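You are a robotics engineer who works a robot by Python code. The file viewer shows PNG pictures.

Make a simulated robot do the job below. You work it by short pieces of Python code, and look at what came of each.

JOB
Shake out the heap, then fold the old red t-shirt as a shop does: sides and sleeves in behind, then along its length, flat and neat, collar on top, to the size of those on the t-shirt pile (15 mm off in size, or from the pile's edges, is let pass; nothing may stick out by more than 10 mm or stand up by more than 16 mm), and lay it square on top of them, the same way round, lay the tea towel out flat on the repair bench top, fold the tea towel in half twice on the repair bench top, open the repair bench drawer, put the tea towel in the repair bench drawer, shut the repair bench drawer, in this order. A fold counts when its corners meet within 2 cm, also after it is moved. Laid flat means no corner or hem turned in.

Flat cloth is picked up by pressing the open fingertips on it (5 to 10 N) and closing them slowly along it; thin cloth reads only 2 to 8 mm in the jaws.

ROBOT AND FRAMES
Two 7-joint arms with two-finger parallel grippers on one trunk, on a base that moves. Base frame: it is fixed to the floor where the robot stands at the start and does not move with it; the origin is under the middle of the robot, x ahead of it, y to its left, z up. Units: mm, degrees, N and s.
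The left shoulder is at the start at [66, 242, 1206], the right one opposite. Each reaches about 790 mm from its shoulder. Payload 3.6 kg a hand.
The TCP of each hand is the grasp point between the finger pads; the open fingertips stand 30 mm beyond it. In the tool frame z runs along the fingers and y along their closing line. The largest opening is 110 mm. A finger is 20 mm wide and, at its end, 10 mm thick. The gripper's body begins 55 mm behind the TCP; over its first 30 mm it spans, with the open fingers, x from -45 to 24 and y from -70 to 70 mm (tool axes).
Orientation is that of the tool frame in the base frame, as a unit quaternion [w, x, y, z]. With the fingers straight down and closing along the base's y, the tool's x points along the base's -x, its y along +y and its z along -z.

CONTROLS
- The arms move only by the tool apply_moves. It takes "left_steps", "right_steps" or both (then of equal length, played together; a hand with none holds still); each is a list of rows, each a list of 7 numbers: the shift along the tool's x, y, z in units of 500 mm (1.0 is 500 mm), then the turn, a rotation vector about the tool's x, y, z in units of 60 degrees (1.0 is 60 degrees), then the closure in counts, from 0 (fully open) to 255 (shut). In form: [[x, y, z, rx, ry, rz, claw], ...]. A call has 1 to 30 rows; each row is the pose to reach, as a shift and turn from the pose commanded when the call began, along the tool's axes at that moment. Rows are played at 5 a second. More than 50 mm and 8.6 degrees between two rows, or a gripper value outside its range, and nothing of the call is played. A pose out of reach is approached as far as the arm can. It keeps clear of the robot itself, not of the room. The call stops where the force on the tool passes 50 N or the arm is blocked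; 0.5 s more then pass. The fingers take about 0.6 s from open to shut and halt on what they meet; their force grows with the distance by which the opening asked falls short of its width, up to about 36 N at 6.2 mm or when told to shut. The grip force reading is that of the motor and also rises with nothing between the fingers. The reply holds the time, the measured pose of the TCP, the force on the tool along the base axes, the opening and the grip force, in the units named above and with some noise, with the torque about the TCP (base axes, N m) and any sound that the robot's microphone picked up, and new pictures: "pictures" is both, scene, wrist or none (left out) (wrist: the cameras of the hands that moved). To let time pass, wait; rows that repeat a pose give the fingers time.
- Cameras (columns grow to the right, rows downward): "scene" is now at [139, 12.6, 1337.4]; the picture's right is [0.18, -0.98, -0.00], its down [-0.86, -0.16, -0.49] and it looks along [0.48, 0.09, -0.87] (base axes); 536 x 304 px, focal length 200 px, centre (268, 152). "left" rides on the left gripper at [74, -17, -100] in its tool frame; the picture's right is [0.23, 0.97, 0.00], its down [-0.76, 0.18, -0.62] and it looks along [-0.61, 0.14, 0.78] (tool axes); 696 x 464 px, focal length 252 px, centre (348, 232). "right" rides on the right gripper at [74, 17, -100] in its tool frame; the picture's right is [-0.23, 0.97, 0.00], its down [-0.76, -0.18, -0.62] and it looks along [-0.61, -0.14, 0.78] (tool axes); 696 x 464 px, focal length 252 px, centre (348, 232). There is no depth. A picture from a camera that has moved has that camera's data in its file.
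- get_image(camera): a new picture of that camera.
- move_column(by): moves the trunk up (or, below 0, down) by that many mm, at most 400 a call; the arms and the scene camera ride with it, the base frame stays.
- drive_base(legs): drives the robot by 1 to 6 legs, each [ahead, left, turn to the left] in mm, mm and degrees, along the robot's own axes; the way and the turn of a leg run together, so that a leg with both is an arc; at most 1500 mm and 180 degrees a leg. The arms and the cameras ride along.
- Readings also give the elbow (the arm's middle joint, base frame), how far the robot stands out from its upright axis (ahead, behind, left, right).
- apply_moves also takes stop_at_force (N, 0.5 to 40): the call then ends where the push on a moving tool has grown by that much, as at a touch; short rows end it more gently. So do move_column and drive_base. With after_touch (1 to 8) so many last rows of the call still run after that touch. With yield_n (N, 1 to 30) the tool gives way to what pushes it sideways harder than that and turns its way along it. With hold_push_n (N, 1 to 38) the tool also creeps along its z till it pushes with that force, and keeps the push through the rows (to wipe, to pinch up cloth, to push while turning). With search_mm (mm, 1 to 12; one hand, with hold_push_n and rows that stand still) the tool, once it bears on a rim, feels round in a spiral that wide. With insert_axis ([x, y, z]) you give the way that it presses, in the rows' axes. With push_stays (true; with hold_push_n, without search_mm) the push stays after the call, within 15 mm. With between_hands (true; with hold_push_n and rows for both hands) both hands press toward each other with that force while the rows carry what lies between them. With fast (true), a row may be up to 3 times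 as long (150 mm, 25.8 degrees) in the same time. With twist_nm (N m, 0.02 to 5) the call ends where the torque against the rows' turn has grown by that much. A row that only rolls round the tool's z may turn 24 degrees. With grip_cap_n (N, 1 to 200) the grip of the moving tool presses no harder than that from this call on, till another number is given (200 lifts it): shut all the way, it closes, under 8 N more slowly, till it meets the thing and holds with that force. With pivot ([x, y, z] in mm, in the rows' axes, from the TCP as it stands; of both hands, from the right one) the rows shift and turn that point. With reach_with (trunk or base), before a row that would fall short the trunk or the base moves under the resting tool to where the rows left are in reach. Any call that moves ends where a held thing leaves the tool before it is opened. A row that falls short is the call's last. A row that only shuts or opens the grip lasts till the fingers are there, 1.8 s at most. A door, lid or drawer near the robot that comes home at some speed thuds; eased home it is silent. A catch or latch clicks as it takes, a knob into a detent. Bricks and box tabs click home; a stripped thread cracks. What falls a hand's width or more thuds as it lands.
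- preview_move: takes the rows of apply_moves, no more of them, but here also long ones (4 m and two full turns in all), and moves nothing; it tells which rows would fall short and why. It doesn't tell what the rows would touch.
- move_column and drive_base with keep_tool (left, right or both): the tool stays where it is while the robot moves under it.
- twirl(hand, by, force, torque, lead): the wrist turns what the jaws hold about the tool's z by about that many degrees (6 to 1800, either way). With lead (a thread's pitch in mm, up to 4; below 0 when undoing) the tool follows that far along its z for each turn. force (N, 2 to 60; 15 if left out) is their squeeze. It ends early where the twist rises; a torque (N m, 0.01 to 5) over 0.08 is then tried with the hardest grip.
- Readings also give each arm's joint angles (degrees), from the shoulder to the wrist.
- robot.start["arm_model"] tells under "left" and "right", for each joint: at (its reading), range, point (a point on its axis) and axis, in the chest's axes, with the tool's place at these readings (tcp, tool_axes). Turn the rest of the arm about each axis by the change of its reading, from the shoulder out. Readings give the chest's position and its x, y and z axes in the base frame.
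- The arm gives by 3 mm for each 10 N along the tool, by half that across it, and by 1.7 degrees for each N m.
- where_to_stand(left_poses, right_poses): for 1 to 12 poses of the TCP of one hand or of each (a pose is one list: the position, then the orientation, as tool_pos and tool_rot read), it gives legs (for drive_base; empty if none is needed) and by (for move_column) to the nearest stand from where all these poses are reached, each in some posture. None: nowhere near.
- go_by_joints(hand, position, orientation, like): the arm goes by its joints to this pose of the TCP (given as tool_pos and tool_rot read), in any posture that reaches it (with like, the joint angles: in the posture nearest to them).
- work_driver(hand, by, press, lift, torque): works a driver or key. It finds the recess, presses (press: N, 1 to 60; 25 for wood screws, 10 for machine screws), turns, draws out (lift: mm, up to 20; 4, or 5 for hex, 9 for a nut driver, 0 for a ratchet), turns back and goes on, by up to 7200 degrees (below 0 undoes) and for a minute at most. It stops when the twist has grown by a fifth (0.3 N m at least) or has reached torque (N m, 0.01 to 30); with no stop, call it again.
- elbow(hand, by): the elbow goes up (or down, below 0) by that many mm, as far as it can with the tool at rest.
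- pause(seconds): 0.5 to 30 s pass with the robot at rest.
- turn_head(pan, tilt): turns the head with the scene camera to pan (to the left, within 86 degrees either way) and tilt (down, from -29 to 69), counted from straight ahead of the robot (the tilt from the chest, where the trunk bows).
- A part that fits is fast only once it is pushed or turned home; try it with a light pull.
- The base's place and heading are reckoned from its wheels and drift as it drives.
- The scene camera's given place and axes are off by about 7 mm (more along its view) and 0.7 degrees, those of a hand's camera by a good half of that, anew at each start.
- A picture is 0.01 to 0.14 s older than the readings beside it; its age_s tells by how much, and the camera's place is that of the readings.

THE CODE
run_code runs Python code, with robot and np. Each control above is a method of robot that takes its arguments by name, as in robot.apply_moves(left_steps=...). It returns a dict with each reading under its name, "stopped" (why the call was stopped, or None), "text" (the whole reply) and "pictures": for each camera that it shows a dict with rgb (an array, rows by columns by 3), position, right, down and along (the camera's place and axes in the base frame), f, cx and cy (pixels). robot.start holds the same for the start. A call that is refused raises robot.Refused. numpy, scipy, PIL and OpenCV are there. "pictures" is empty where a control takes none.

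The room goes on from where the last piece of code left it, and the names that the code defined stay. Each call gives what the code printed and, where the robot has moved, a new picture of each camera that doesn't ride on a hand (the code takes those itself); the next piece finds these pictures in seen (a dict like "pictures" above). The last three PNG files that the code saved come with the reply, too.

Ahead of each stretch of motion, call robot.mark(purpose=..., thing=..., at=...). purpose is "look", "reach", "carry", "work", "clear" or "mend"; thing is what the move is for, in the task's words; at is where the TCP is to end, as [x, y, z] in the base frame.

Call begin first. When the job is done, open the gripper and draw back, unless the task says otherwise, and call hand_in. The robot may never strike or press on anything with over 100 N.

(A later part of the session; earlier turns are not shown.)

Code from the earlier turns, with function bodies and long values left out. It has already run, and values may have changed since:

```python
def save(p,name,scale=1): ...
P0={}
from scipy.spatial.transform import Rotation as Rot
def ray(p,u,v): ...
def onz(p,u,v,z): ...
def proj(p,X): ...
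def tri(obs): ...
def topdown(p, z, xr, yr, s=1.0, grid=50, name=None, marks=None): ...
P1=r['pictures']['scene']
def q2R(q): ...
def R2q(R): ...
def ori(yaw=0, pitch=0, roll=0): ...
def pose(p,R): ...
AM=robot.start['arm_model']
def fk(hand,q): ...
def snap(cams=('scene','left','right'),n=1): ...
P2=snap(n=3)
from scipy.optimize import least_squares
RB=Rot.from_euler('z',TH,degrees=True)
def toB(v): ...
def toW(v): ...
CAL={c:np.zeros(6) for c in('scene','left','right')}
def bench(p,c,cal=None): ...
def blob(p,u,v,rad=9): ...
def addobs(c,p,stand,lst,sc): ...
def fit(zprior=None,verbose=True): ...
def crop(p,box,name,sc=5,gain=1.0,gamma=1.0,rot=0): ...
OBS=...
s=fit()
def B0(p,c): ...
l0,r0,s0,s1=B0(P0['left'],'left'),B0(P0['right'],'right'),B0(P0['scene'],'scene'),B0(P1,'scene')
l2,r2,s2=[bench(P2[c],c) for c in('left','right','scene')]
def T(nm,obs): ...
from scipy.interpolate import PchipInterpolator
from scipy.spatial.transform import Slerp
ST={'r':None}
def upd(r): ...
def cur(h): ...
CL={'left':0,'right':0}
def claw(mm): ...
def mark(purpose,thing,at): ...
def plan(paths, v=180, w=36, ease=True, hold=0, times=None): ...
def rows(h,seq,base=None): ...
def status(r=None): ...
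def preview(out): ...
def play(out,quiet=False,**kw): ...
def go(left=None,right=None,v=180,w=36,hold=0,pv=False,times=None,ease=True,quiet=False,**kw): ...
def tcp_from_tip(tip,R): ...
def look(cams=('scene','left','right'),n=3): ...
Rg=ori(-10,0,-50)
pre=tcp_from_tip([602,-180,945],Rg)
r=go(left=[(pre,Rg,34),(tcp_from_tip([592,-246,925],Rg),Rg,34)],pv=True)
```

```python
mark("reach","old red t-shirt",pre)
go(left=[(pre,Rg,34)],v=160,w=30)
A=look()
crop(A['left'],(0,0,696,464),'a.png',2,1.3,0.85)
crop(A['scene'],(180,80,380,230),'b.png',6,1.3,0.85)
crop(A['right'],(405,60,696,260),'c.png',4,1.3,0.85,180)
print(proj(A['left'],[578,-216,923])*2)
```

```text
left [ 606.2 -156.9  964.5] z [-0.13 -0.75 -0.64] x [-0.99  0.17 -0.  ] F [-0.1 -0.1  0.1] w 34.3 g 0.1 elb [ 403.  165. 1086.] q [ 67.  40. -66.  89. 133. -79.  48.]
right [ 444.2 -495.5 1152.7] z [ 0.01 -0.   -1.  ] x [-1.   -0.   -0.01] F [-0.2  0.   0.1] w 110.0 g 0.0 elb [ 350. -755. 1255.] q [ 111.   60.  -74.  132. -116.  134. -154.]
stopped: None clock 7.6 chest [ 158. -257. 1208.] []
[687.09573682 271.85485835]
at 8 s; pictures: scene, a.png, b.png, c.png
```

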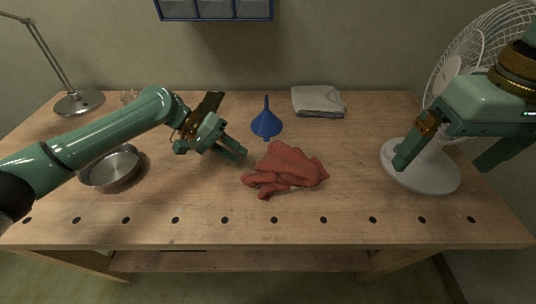

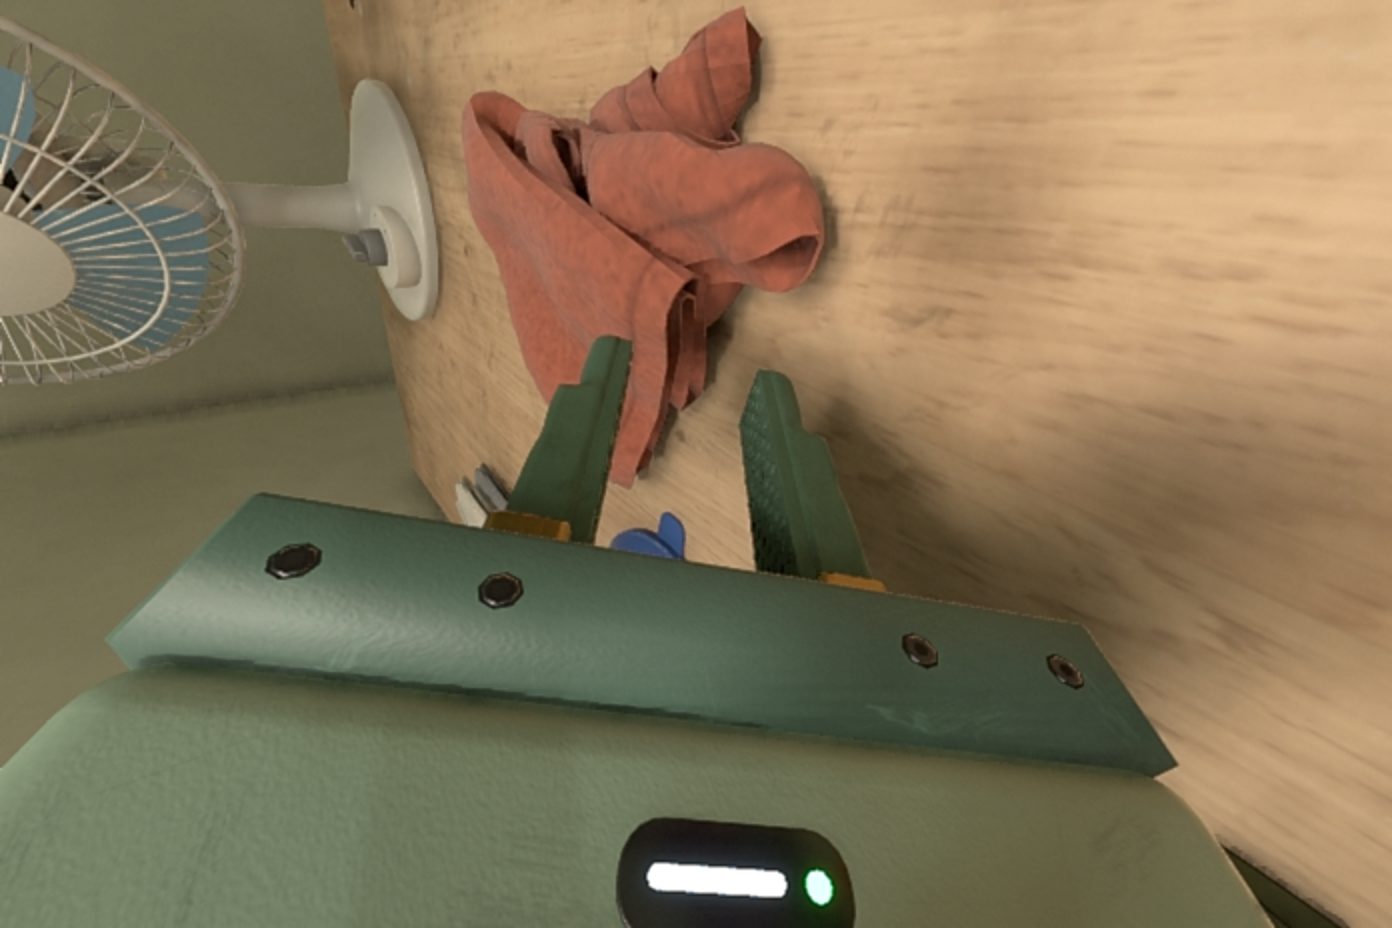

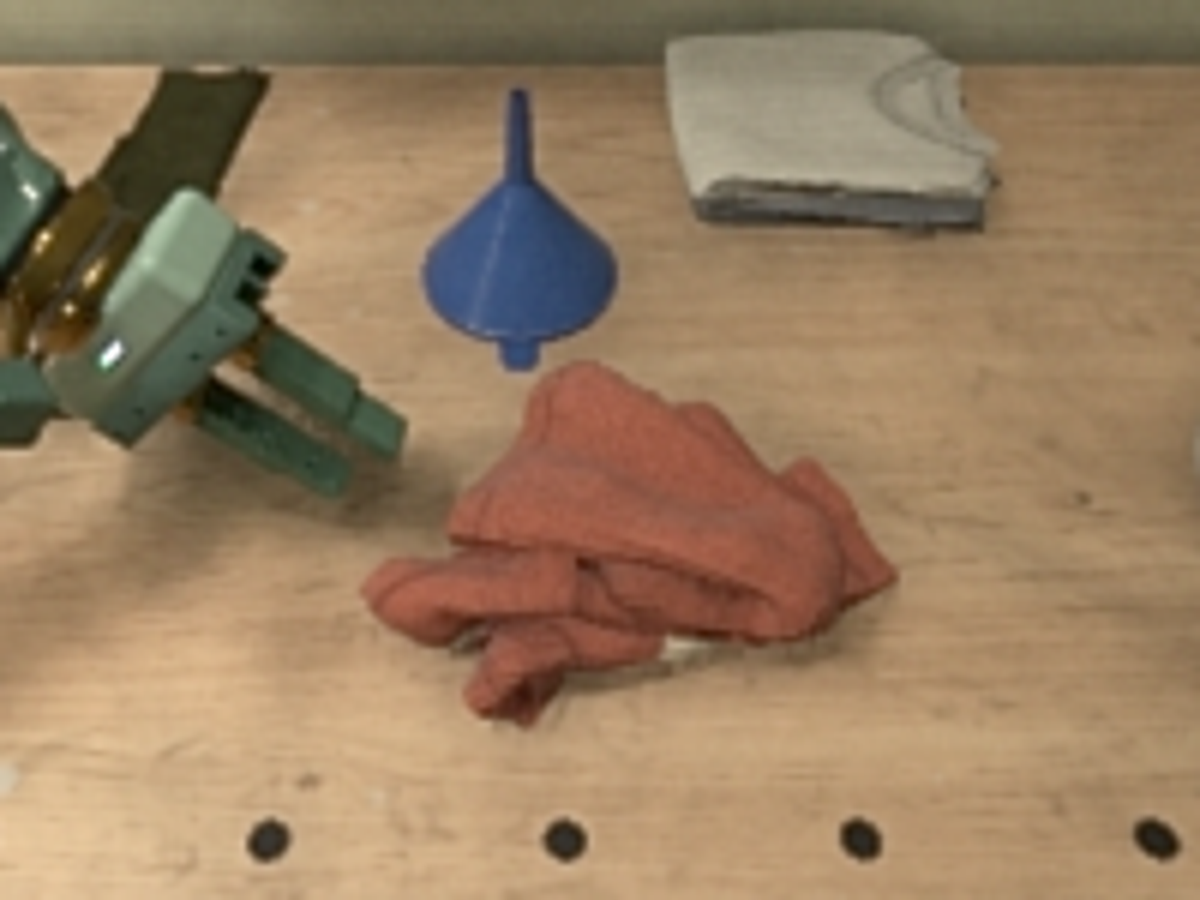

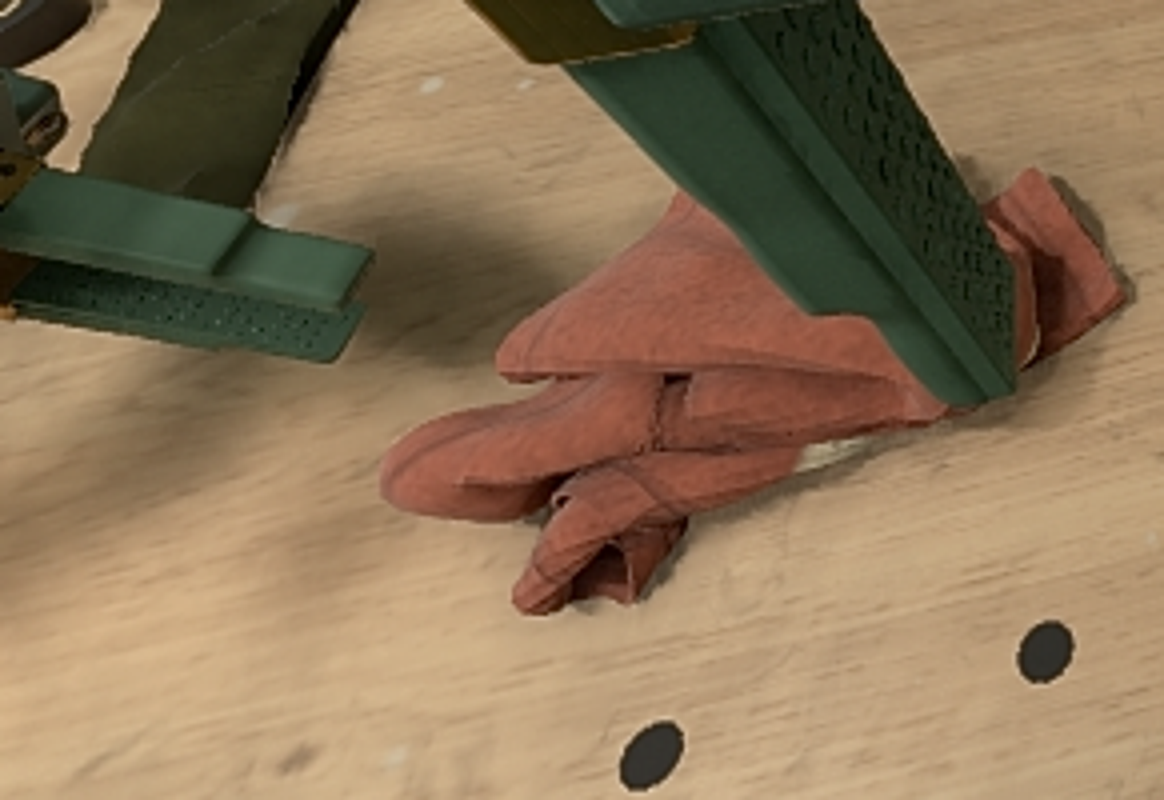

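```python
crop(A['left'],(280,100,400,260),'a.png',8,1.4,0.8,-90)
```

```text
at 8 s; pictures: a.png
```

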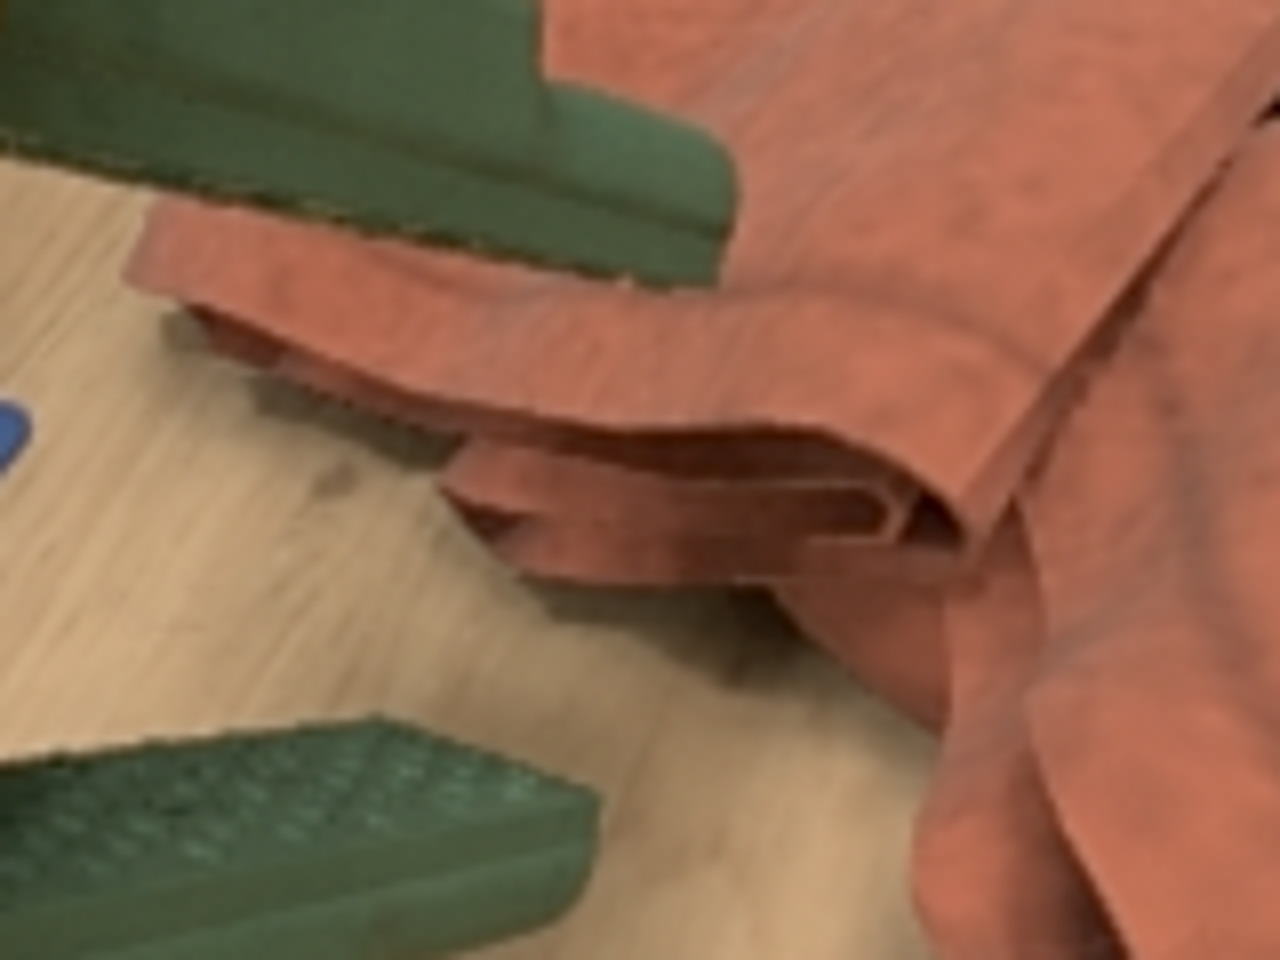

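```python
g=tcp_from_tip([590,-242,924],Rg)
mark("reach","old red t-shirt",g)
go(left=[(tcp_from_tip([598,-200,926],Rg),Rg,38),(g,Rg,38)],v=70,quiet=True)
go(left=[(g,Rg,0)],times=[0.8],hold=2)
A=look(('left','right'),2)
crop(A['left'],(200,0,500,300),'a.png',3,1.3,0.85,-90)
crop(A['right'],(405,60,696,260),'c.png',4,1.3,0.85,180)
```

```text
left [ 593.6 -218.9  943.6] z [-0.14 -0.76 -0.64] x [-0.98  0.18  0.  ] F [ 0.2 -0.2  0.2] w 4.1 g 23.2 elb [ 416.  132. 1068.] q [ 65.  33. -68.  89. 125. -72.  50.]
right [ 444.3 -495.5 1152.6] z [ 0.01 -0.   -1.  ] x [-1.   -0.   -0.01] F [-0.2  0.2 -0.3] w 110.0 g 0.0 elb [ 350. -755. 1255.] q [ 111.   60.  -74.  132. -116.  134. -154.]
stopped: None clock 11.2 chest [ 158. -257. 1208.] []
at 11 s; pictures: scene, a.png, c.png
```

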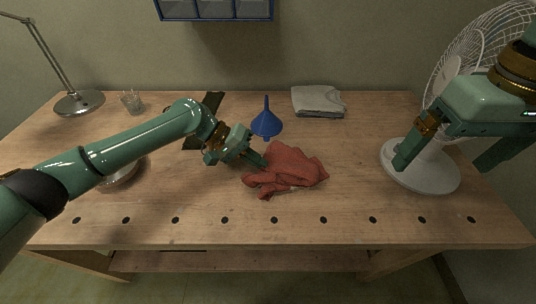

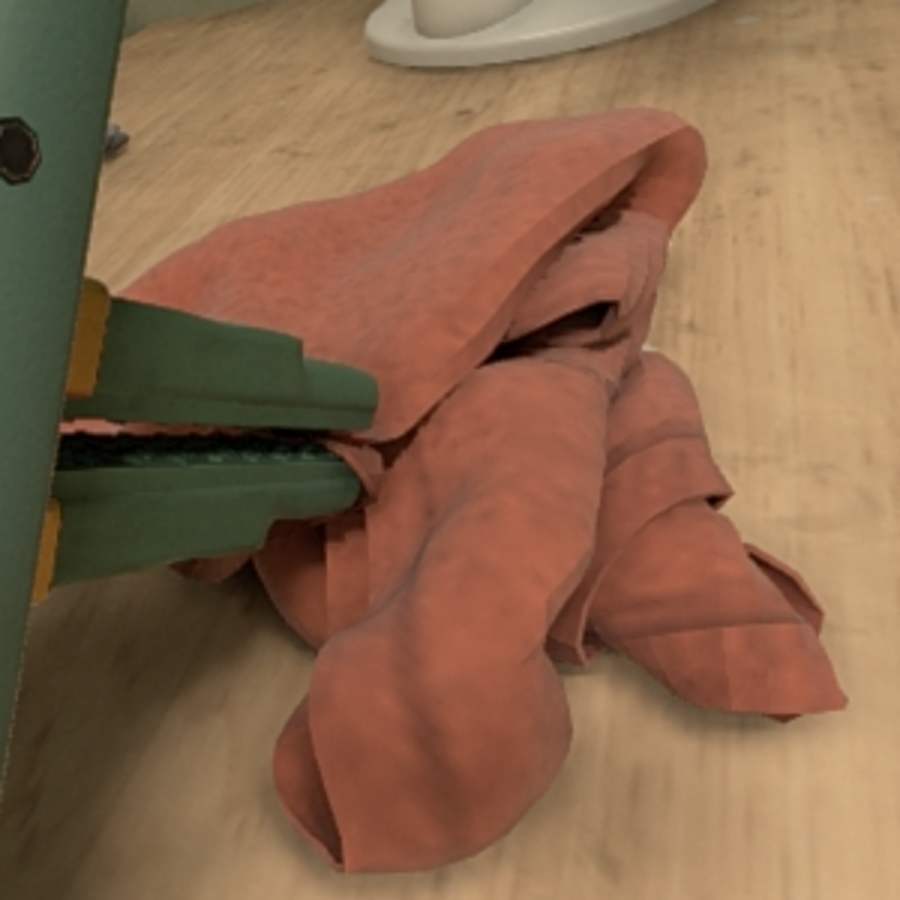

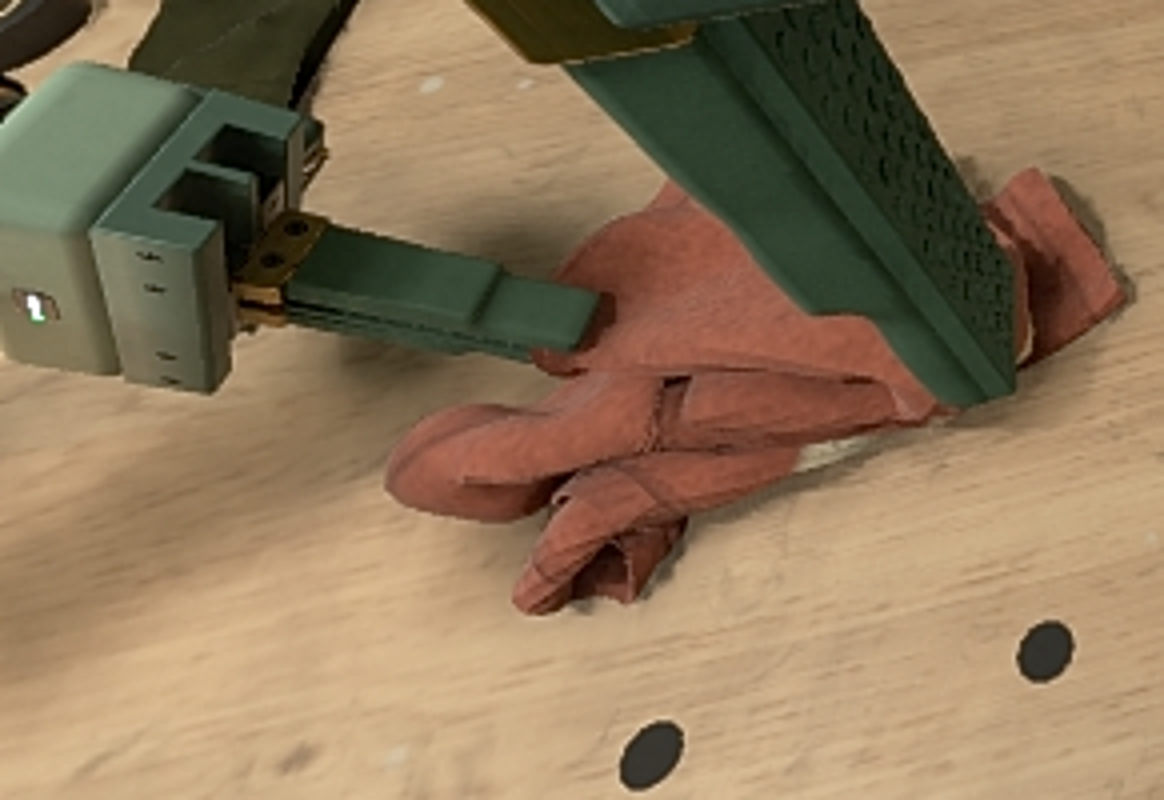

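```python
def zx(z,x):
    z=np.array(z,float);z/=np.linalg.norm(z);x=np.array(x,float);x-=z*(x@z);x/=np.linalg.norm(x)
    return Rot.from_matrix(np.stack([x,np.cross(z,x),z],1))
Rh=zx([0.45,-0.35,-0.8],[-0.1,1,0])
path=[([585,-235,1040],Rg,0),([565,-240,1200],Slerp([0,1],Rot.concatenate([Rg,Rh]))(0.5),0),([560,-220,1385],Rh,0)]
r=go(left=path,pv=True)
if 'every row is in reach' in r['text']:
    mark("work","old red t-shirt",path[-1][0])
    go(left=path,v=160,w=35)
    upd(robot.turn_head(pan=3,tilt=22))
    A=look(('scene','left','right'),2)
    crop(A['scene'],(130,0,400,304),'a.png',4,1.3,0.85)
    crop(A['left'],(0,0,696,464),'b.png',1.5,1.3,0.85)
```

```text
rows 17
PREVIEW every row is in reach
left [ 558.1 -220.1 1385.6] z [ 0.46 -0.35 -0.82] x [ 0.09  0.93 -0.35] F [ 0.   0.3 -0.4] w 3.8 g 22.0 elb [ 434.   71. 1361.] q [ 126.   20.  -61.   90.  140. -124.   30.]
right [ 444.4 -495.4 1152.5] z [ 0.01 -0.   -1.  ] x [-1.   -0.   -0.01] F [-0.2  0.  -0.1] w 110.0 g 0.0 elb [ 350. -755. 1254.] q [ 111.   60.  -74.  132. -115.  134. -154.]
stopped: None clock 15.3 chest [ 158. -257. 1206.] []
at 18 s; pictures: scene, a.png, b.png
```

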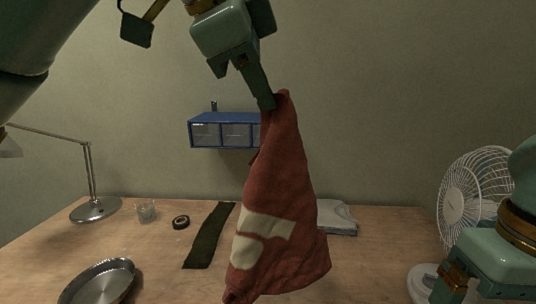

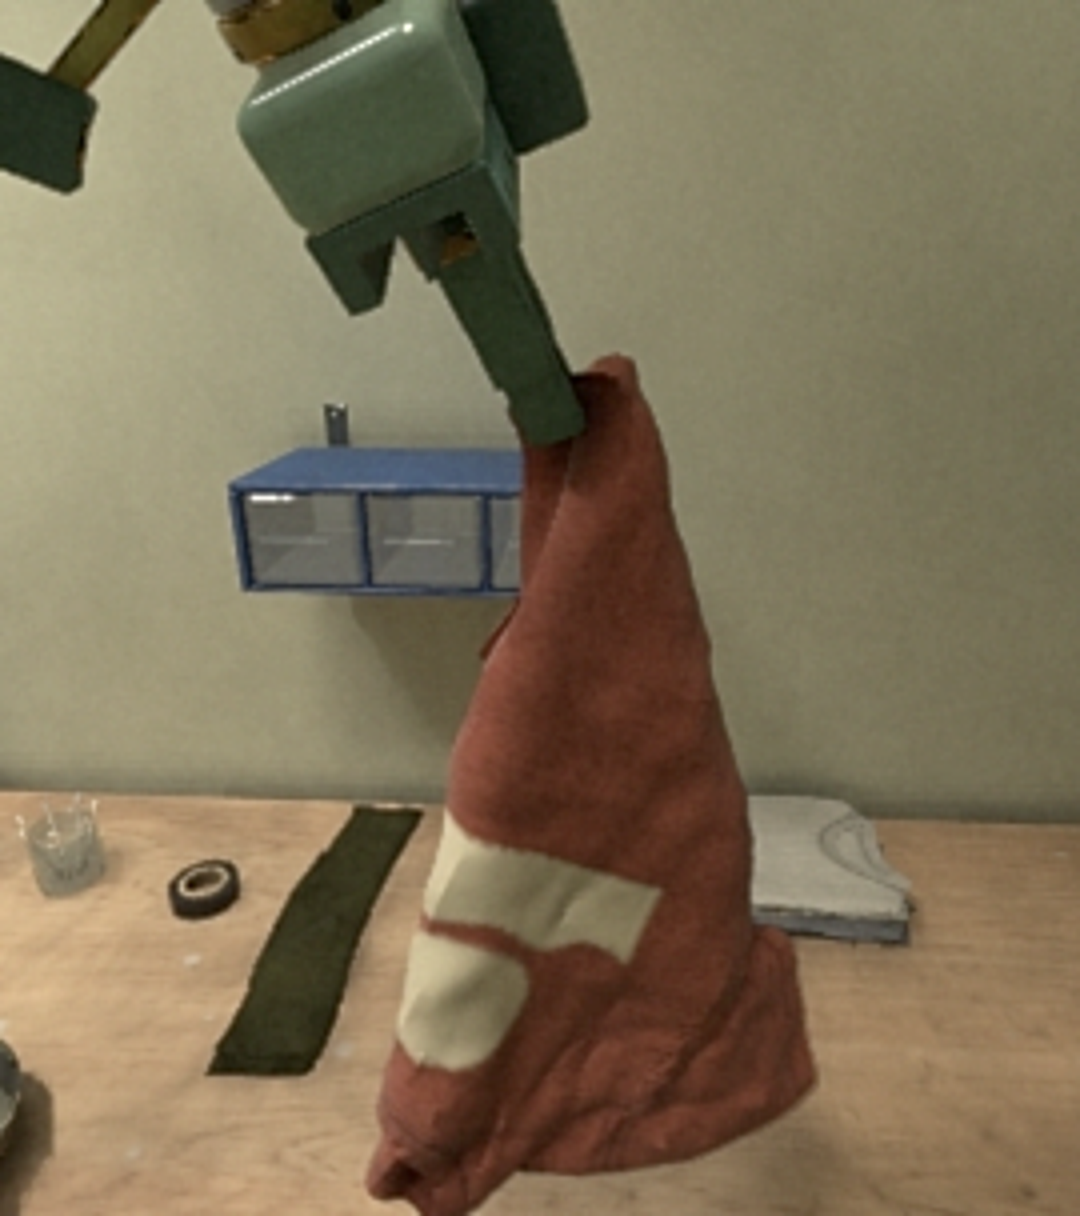

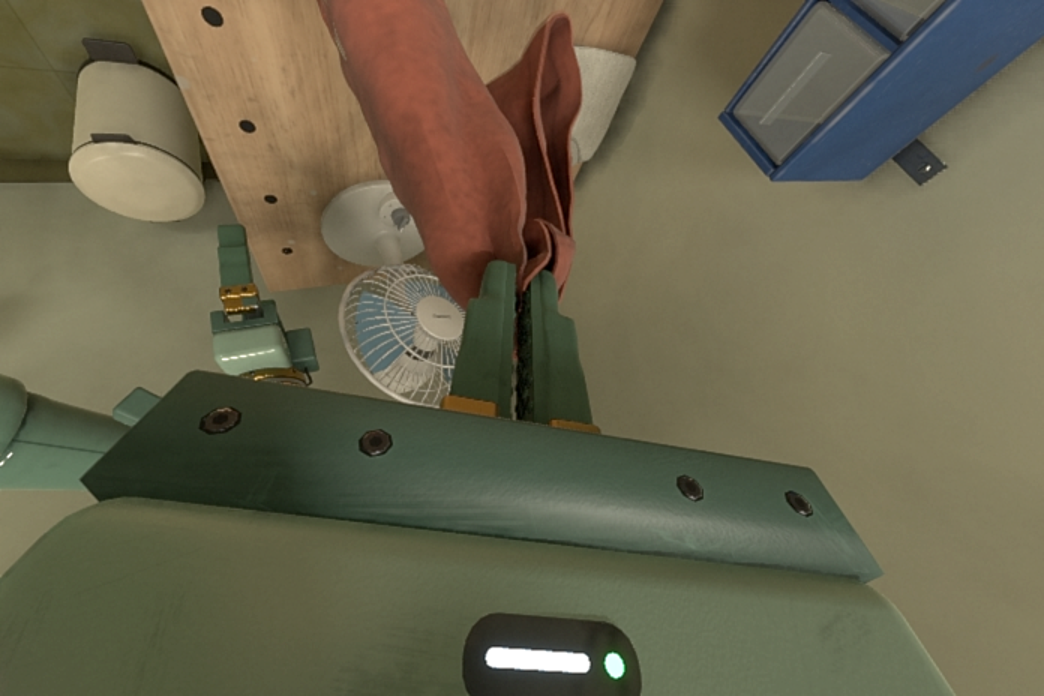

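```python
def ona(p,u,v,a):
    o,d=ray(p,u,v); return o+d*(a-o[0])/d[0]
def onb(p,u,v,b):
    o,d=ray(p,u,v); return o+d*(b-o[1])/d[1]
sc=A['scene']; print(sc['position'])
for nm,(u,v) in dict(tip=(555,440),sleeve_low=(815,1085),sleeve_up=(780,930),armpit=(750,940),shoulder=(600,1165),neck=(520,1172),collar=(385,1190),hemcorner=(483,657)).items():
    print(nm,[ona(sc,130+u/4,v/4,a).round() for a in (550,580,620)])
print(tri([(sc,130+483/4,657/4),(A['left'],560/1.5,14/1.5)]))
crop(A['right'],(0,0,696,464),'a.png',1.5,1.3,0.85)
```

```text
[ 283.99833981 -248.58002204 1401.99803572]
tip [array([ 550., -233., 1358.]), array([ 580., -232., 1353.]), array([ 620., -230., 1347.])]
sleeve_low [array([ 550., -352., 1071.]), array([ 580., -364., 1033.]), array([ 620., -380.,  983.])]
sleeve_up [array([ 550., -328., 1158.]), array([ 580., -337., 1131.]), array([ 620., -348., 1094.])]
armpit [array([ 550., -316., 1152.]), array([ 580., -324., 1124.]), array([ 620., -334., 1086.])]
shoulder [array([ 550., -257., 1009.]), array([ 580., -258.,  964.]), array([ 620., -259.,  905.])]
neck [array([ 550., -218., 1000.]), array([ 580., -214.,  955.]), array([ 620., -210.,  894.])]
collar [array([ 550., -149.,  980.]), array([ 580., -137.,  932.]), array([ 620., -122.,  869.])]
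hemcorner [array([ 550., -207., 1279.]), array([ 580., -203., 1265.]), array([ 620., -196., 1246.])]
(array([ 630.01638484, -191.37876549, 1238.85342161]), [4.1, 4.1])
at 18 s; pictures: a.png
```

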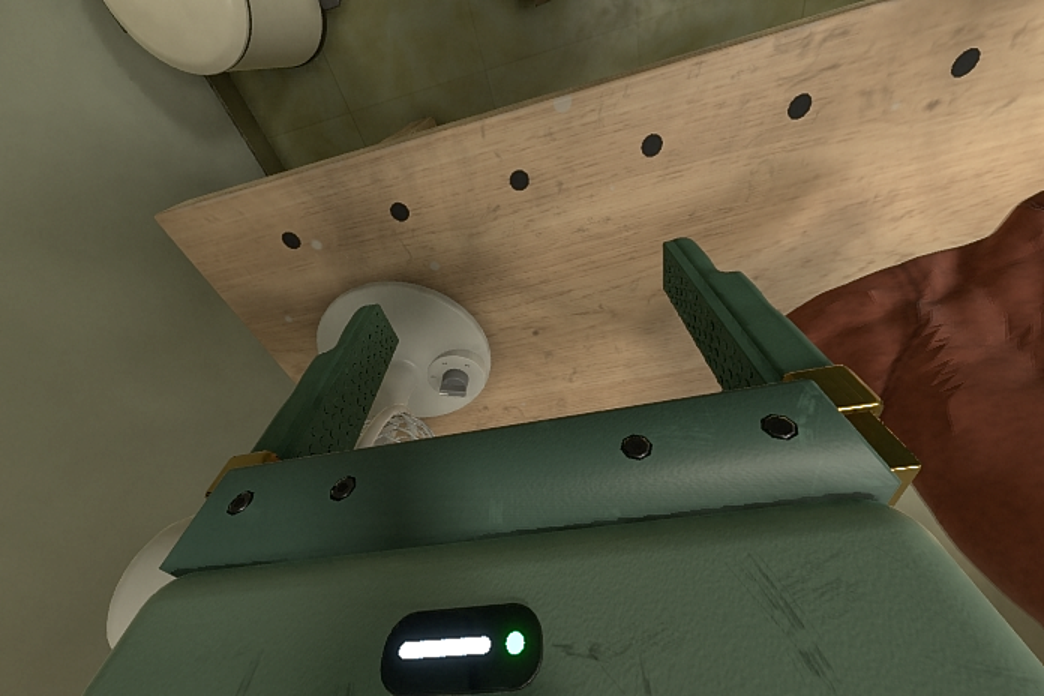

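```python
def mid(R1,R2,t=.5): return Slerp([0,1],Rot.concatenate([R1,R2]))(t)
def yawed(R,d): return Rot.from_euler('z',d,degrees=True)*R
Rl1=zx([0.4,-0.25,-0.88],[-0.97,0.26,0]); Rl2=zx([0.35,-0.15,-0.92],[-0.5,-0.87,0])
Rr2=zx([0.5,0.87,-0.1],[0,0,1])
pr,Rr0=cur('right')
lp=[([600,-180,1380],Rl1,0),([640,-140,1372],Rl2,0)]
rp=[([480,-410,1190],mid(Rr0,Rr2),80),([520,-265,1230],Rr2,50)]
print(np.degrees((Rr0.inv()*Rr2).magnitude()),mid(Rr0,Rr2).as_matrix().round(2))
go(left=lp,right=rp,pv=True)
# alternative: camera underneath
Rr3=zx([0.5,0.87,-0.1],[0,0,-1])
print(np.degrees((Rr0.inv()*Rr3).magnitude()))
go(left=lp,right=[([480,-410,1190],mid(Rr0,Rr3),80),([520,-265,1230],Rr3,50)],pv=True)
def chestT():
    r=ST['r']; return toB(r['chest position']),RB.inv().as_matrix()@np.array(r['chest axes']).T
def ik(h,p,R,q0=None,chest=None,wq=0.02):
    c,M=chestT() if chest is None else chest
    pc=M.T@(np.array(p)-c); Rc=M.T@R.as_matrix()
    q0=np.array(ST['r'][h+'_joint angles'] if q0 is None else q0,float); rg=np.array(AM[h]['range'])
    q0=np.clip(q0,rg[:,0]+.1,rg[:,1]-.1)
    def f(q):
        t,Rm,_=fk(h,q); return np.r_[t-pc,3*Rot.from_matrix(Rm@Rc.T).as_rotvec(degrees=True),wq*(q-q0)]
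    s_=least_squares(f,q0,bounds=(rg[:,0],rg[:,1]))
    return s_.x,np.linalg.norm(s_.fun[:6]),fk(h,s_.x)[2]@M.T+c
def iktrace(h,wps,q0=None,start=None,chest=None,n=6):
    p0,R0=cur(h) if start is None else start; q=q0
    for w_ in wps:
        for t in np.linspace(0,1,n+1)[1:]:
            q,e,pts=ik(h,p0+(np.array(w_[0])-p0)*t,mid(R0,w_[1],t),q,chest)
        print(h,np.round(w_[0]),'q',q.round(),'err',round(e,1),'elb',pts[3].round(),'wr',pts[5].round())
        p0,R0=np.array(w_[0],float),w_[1]
    return q
iktrace('left',lp)
Rf=zx([0,0.3,-0.95],[0,-1,0])
iktrace('right',rp+[([560,-300,1300],zx([0.4,0.5,-0.7],[1,0,0])),([500,-410,1200],Rf)])
Rf2=zx([0,0.3,-0.95],[0,1,0])
iktrace('right',[([520,-265,1230],Rr3),([560,-300,1300],zx([0.4,0.5,-0.7],[-1,0,0])),([500,-410,1200],Rf2)])
```

```text
136.67155954595412 [[-0.62  0.78 -0.06]
 [ 0.5   0.45  0.74]
 [ 0.61  0.43 -0.67]]
rows 21
PREVIEW every row is in reach
99.83236626368925
rows 21
PREVIEW right hand would fall short: row 11, 12, 13, 14, 15, 16, 17, 18, 19 (row 11: joint 4 at its end (1 is at the shoulder); short by 5.0 mm and 3.0 degrees; another posture of the arm reaches the last pose; with reach_with the robot looks for a place from which the rows are in reach)
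left [ 600 -180 1380] q [ 138.   23.  -83.   78.  148. -115.   87.] err 0.0 elb [ 402.   84. 1398.] wr [ 524. -132. 1547.]
left [ 640 -140 1372] q [ 146.   20. -105.   67.  157. -110.  142.] err 0.0 elb [ 381.   68. 1427.] wr [ 573. -111. 1548.]
right [ 480 -410 1190] q [ 82.  61. -48. 123. -83.  91. -91.] err 0.0 elb [ 349. -759. 1178.] wr [ 492. -550. 1318.]
right [ 520 -265 1230] q [  63.   34.  -41.  140. -150.   64.   15.] err 0.0 elb [ 413. -655. 1069.] wr [ 426. -429. 1249.]
right [ 560 -300 1300] q [ 100.   24.  -44.  109. -138.  122.   48.] err 0.0 elb [ 471. -605. 1236.] wr [ 480. -400. 1440.]
right [ 500 -410 1200] q [  87.   36.  -39.  116. -142.  157.  105.] err 0.0 elb [ 442. -665. 1178.] wr [ 500. -467. 1381.]
right [ 520 -265 1230] q [  75.   42.  -54.  140. -151.   52. -149.] err 0.0 elb [ 413. -689. 1123.] wr [ 426. -429. 1249.]
right [ 560 -300 1300] q [ 107.   29.  -53.  109. -125.  109. -124.] err 0.0 elb [ 456. -630. 1266.] wr [ 480. -400. 1440.]
right [ 500 -410 1200] q [  94.   42.  -49.  116. -123.  138.  -62.] err 0.0 elb [ 428. -688. 1208.] wr [ 500. -467. 1381.]
at 18 s; pictures: scene
```

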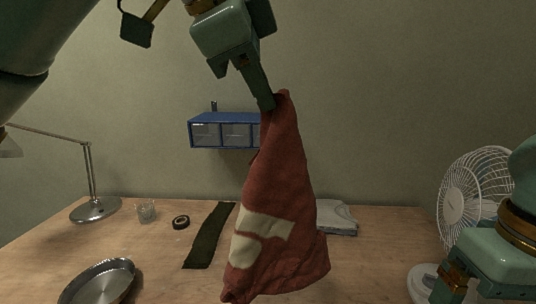

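```python
mark("reach","old red t-shirt",rp[-1][0])
go(left=lp,right=rp,v=160,w=36,hold=3)
upd(robot.turn_head(pan=8,tilt=27))
A=look(('scene','left','right'),2)
crop(A['scene'],(130,0,400,304),'a.png',4,1.3,0.85)
crop(A['left'],(0,0,696,464),'b.png',1.7,1.3,0.85)
crop(A['right'],(0,0,696,464),'c.png',2,1.3,0.85)
```

```text
left [ 639.3 -140.  1371.7] z [ 0.36 -0.15 -0.92] x [-0.48 -0.88 -0.04] F [ 0.1  0.2 -0.3] w 3.8 g 21.7 elb [ 381.   72. 1427.] q [ 146.   21. -104.   68.  156. -109.  143.]
right [ 520.3 -265.  1230.3] z [ 0.49  0.87 -0.1 ] x [0.05 0.09 0.99] F [-0.7  2.9  0.3] w 49.1 g 0.1 elb [ 413. -673. 1093.] q [  67.   38.  -47.  140. -149.   58.   22.]
stopped: None clock 23.3 chest [ 158. -256. 1208.] []
at 25 s; pictures: scene, a.png, b.png, c.png
```

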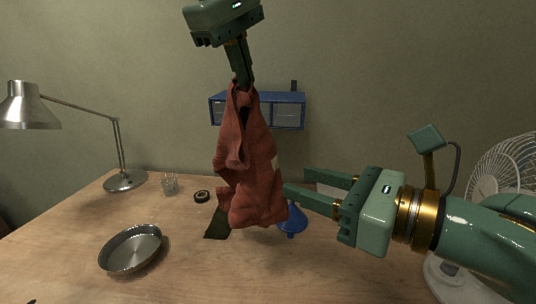

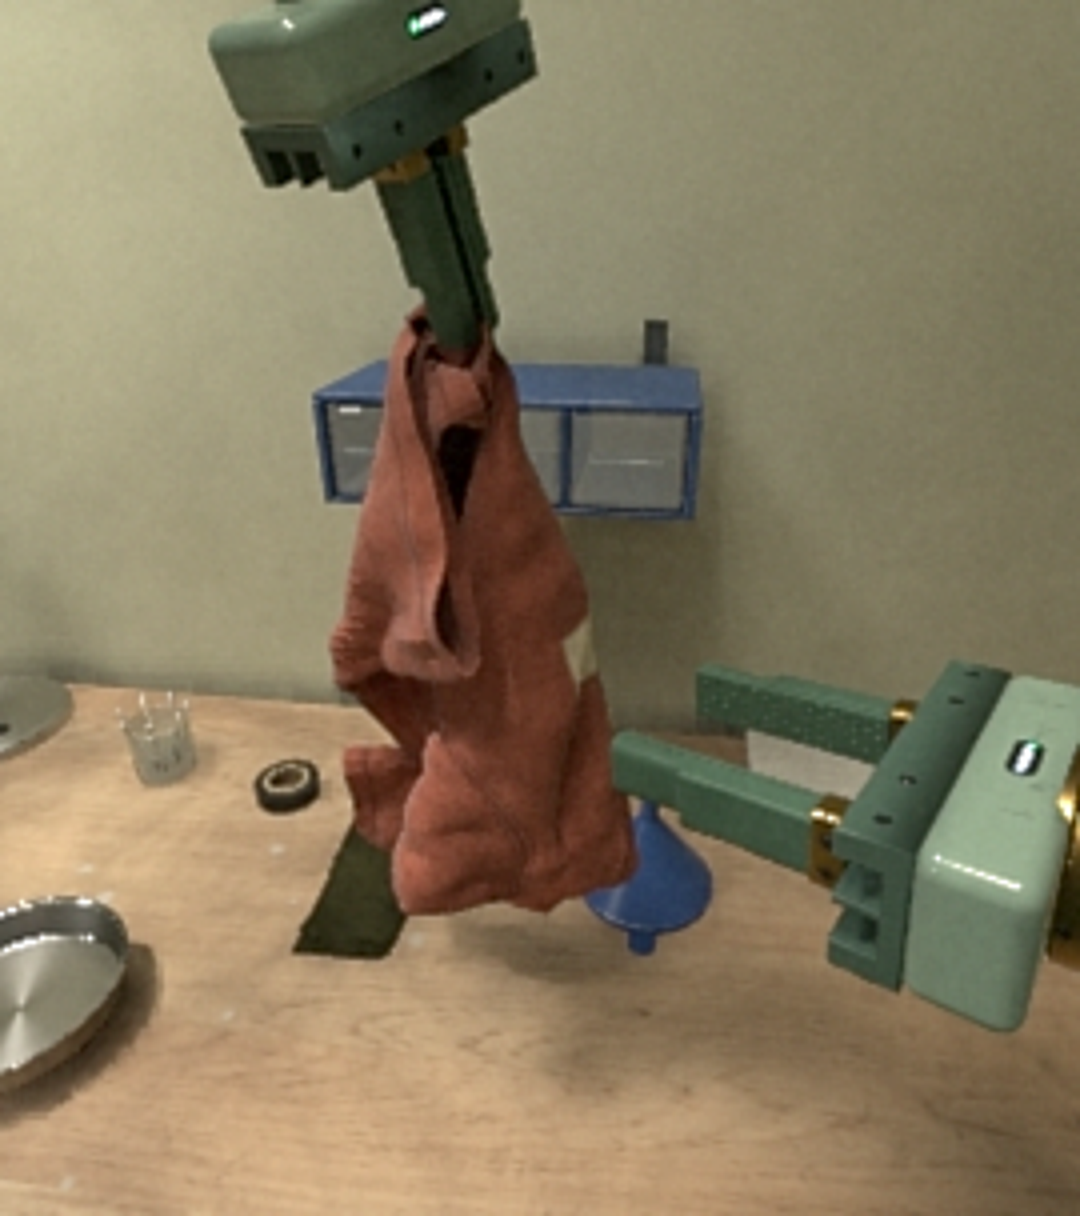

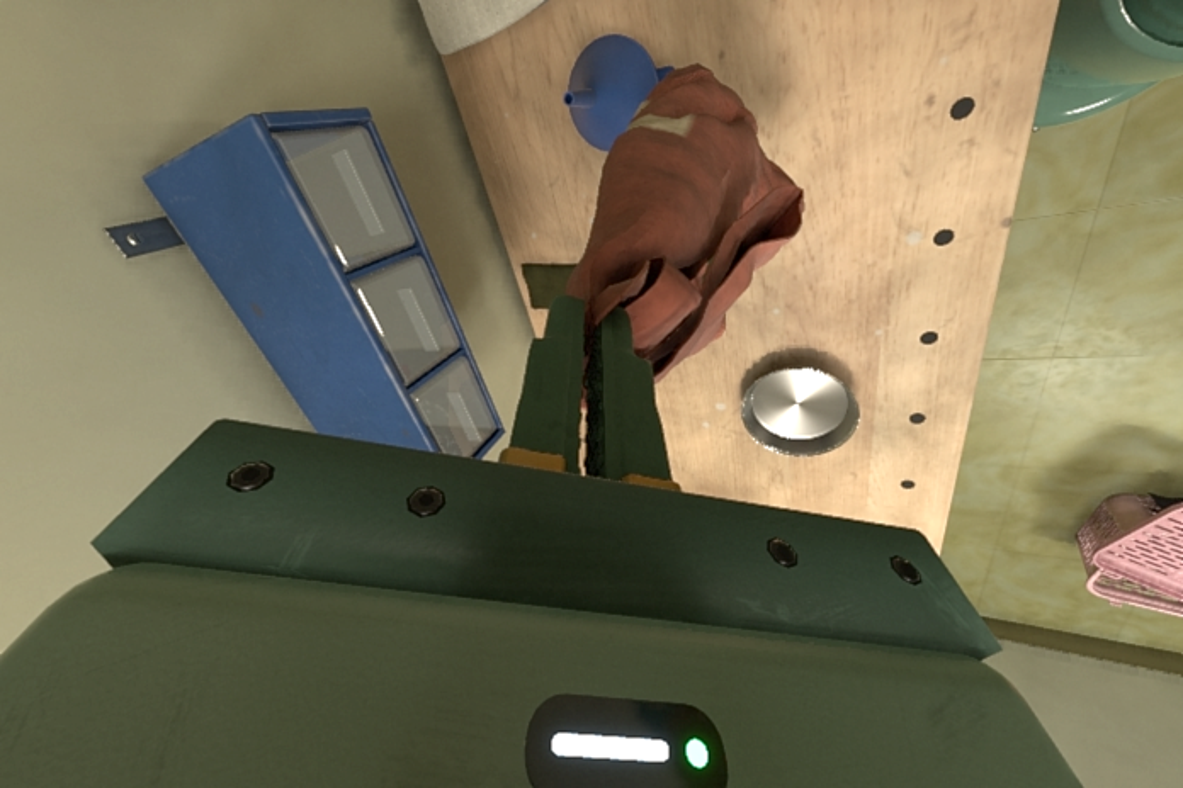

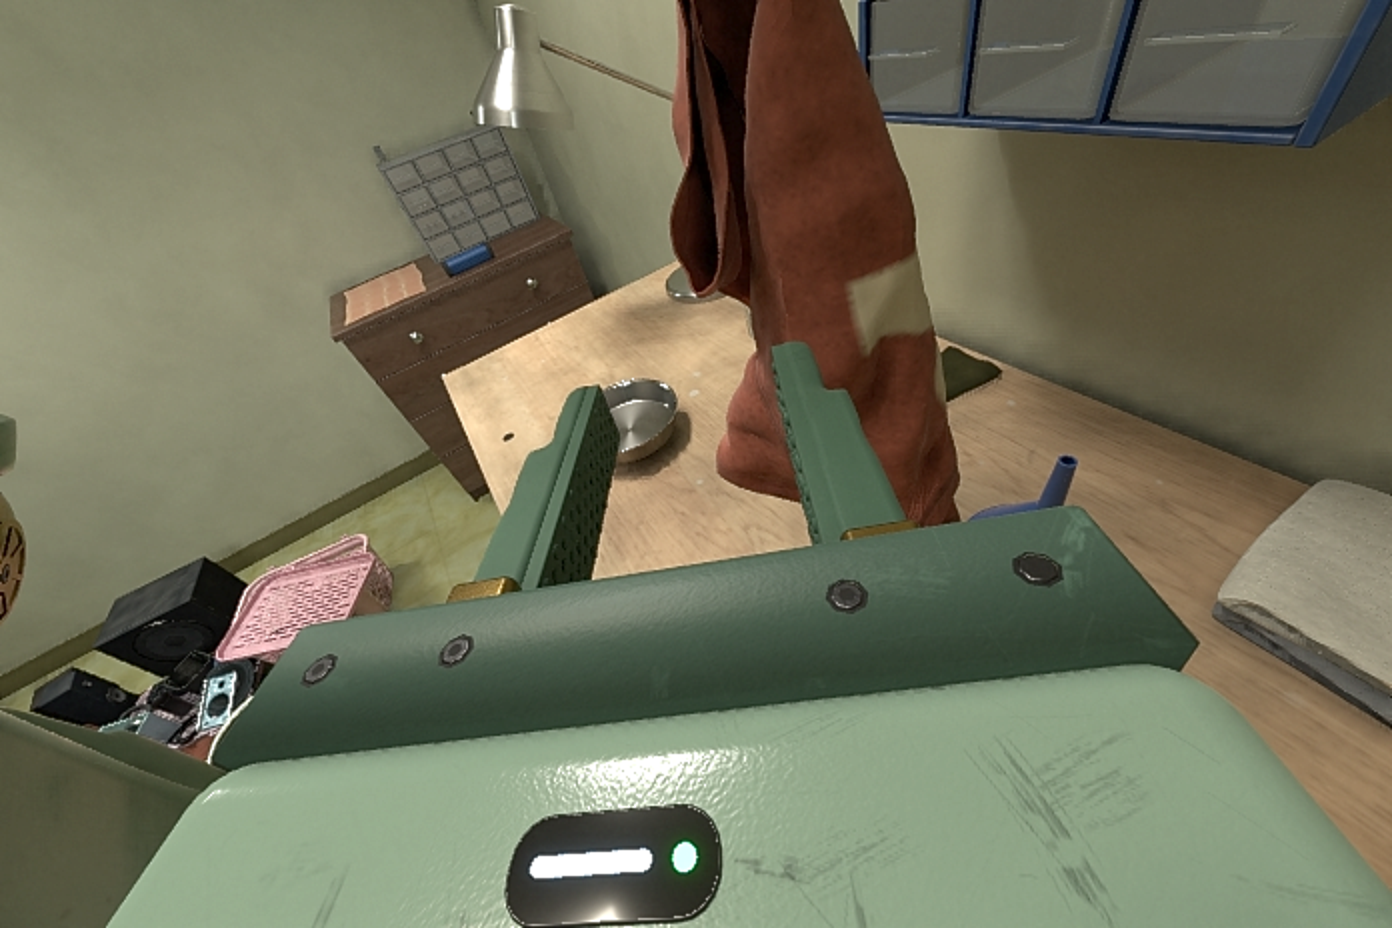

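```python
A=look(('scene','left','right'),6)
crop(A['scene'],(200,70,300,240),'a.png',7,1.6,0.8)
crop(A['left'],(330,30,490,230),'b.png',6,1.5,0.8)
crop(A['right'],(310,0,490,270),'c.png',4.5,1.7,0.75)
print(tri([(A['scene'],130+445/4,678/4),(A['left'],803/1.7,205/1.7),(A['right'],705/2,295/2)]))
```

```text
(array([ 587.62087752, -146.18553615, 1204.54914966]), [3.2, 2.4, 3.0])
at 25 s; pictures: a.png, b.png, c.png
```

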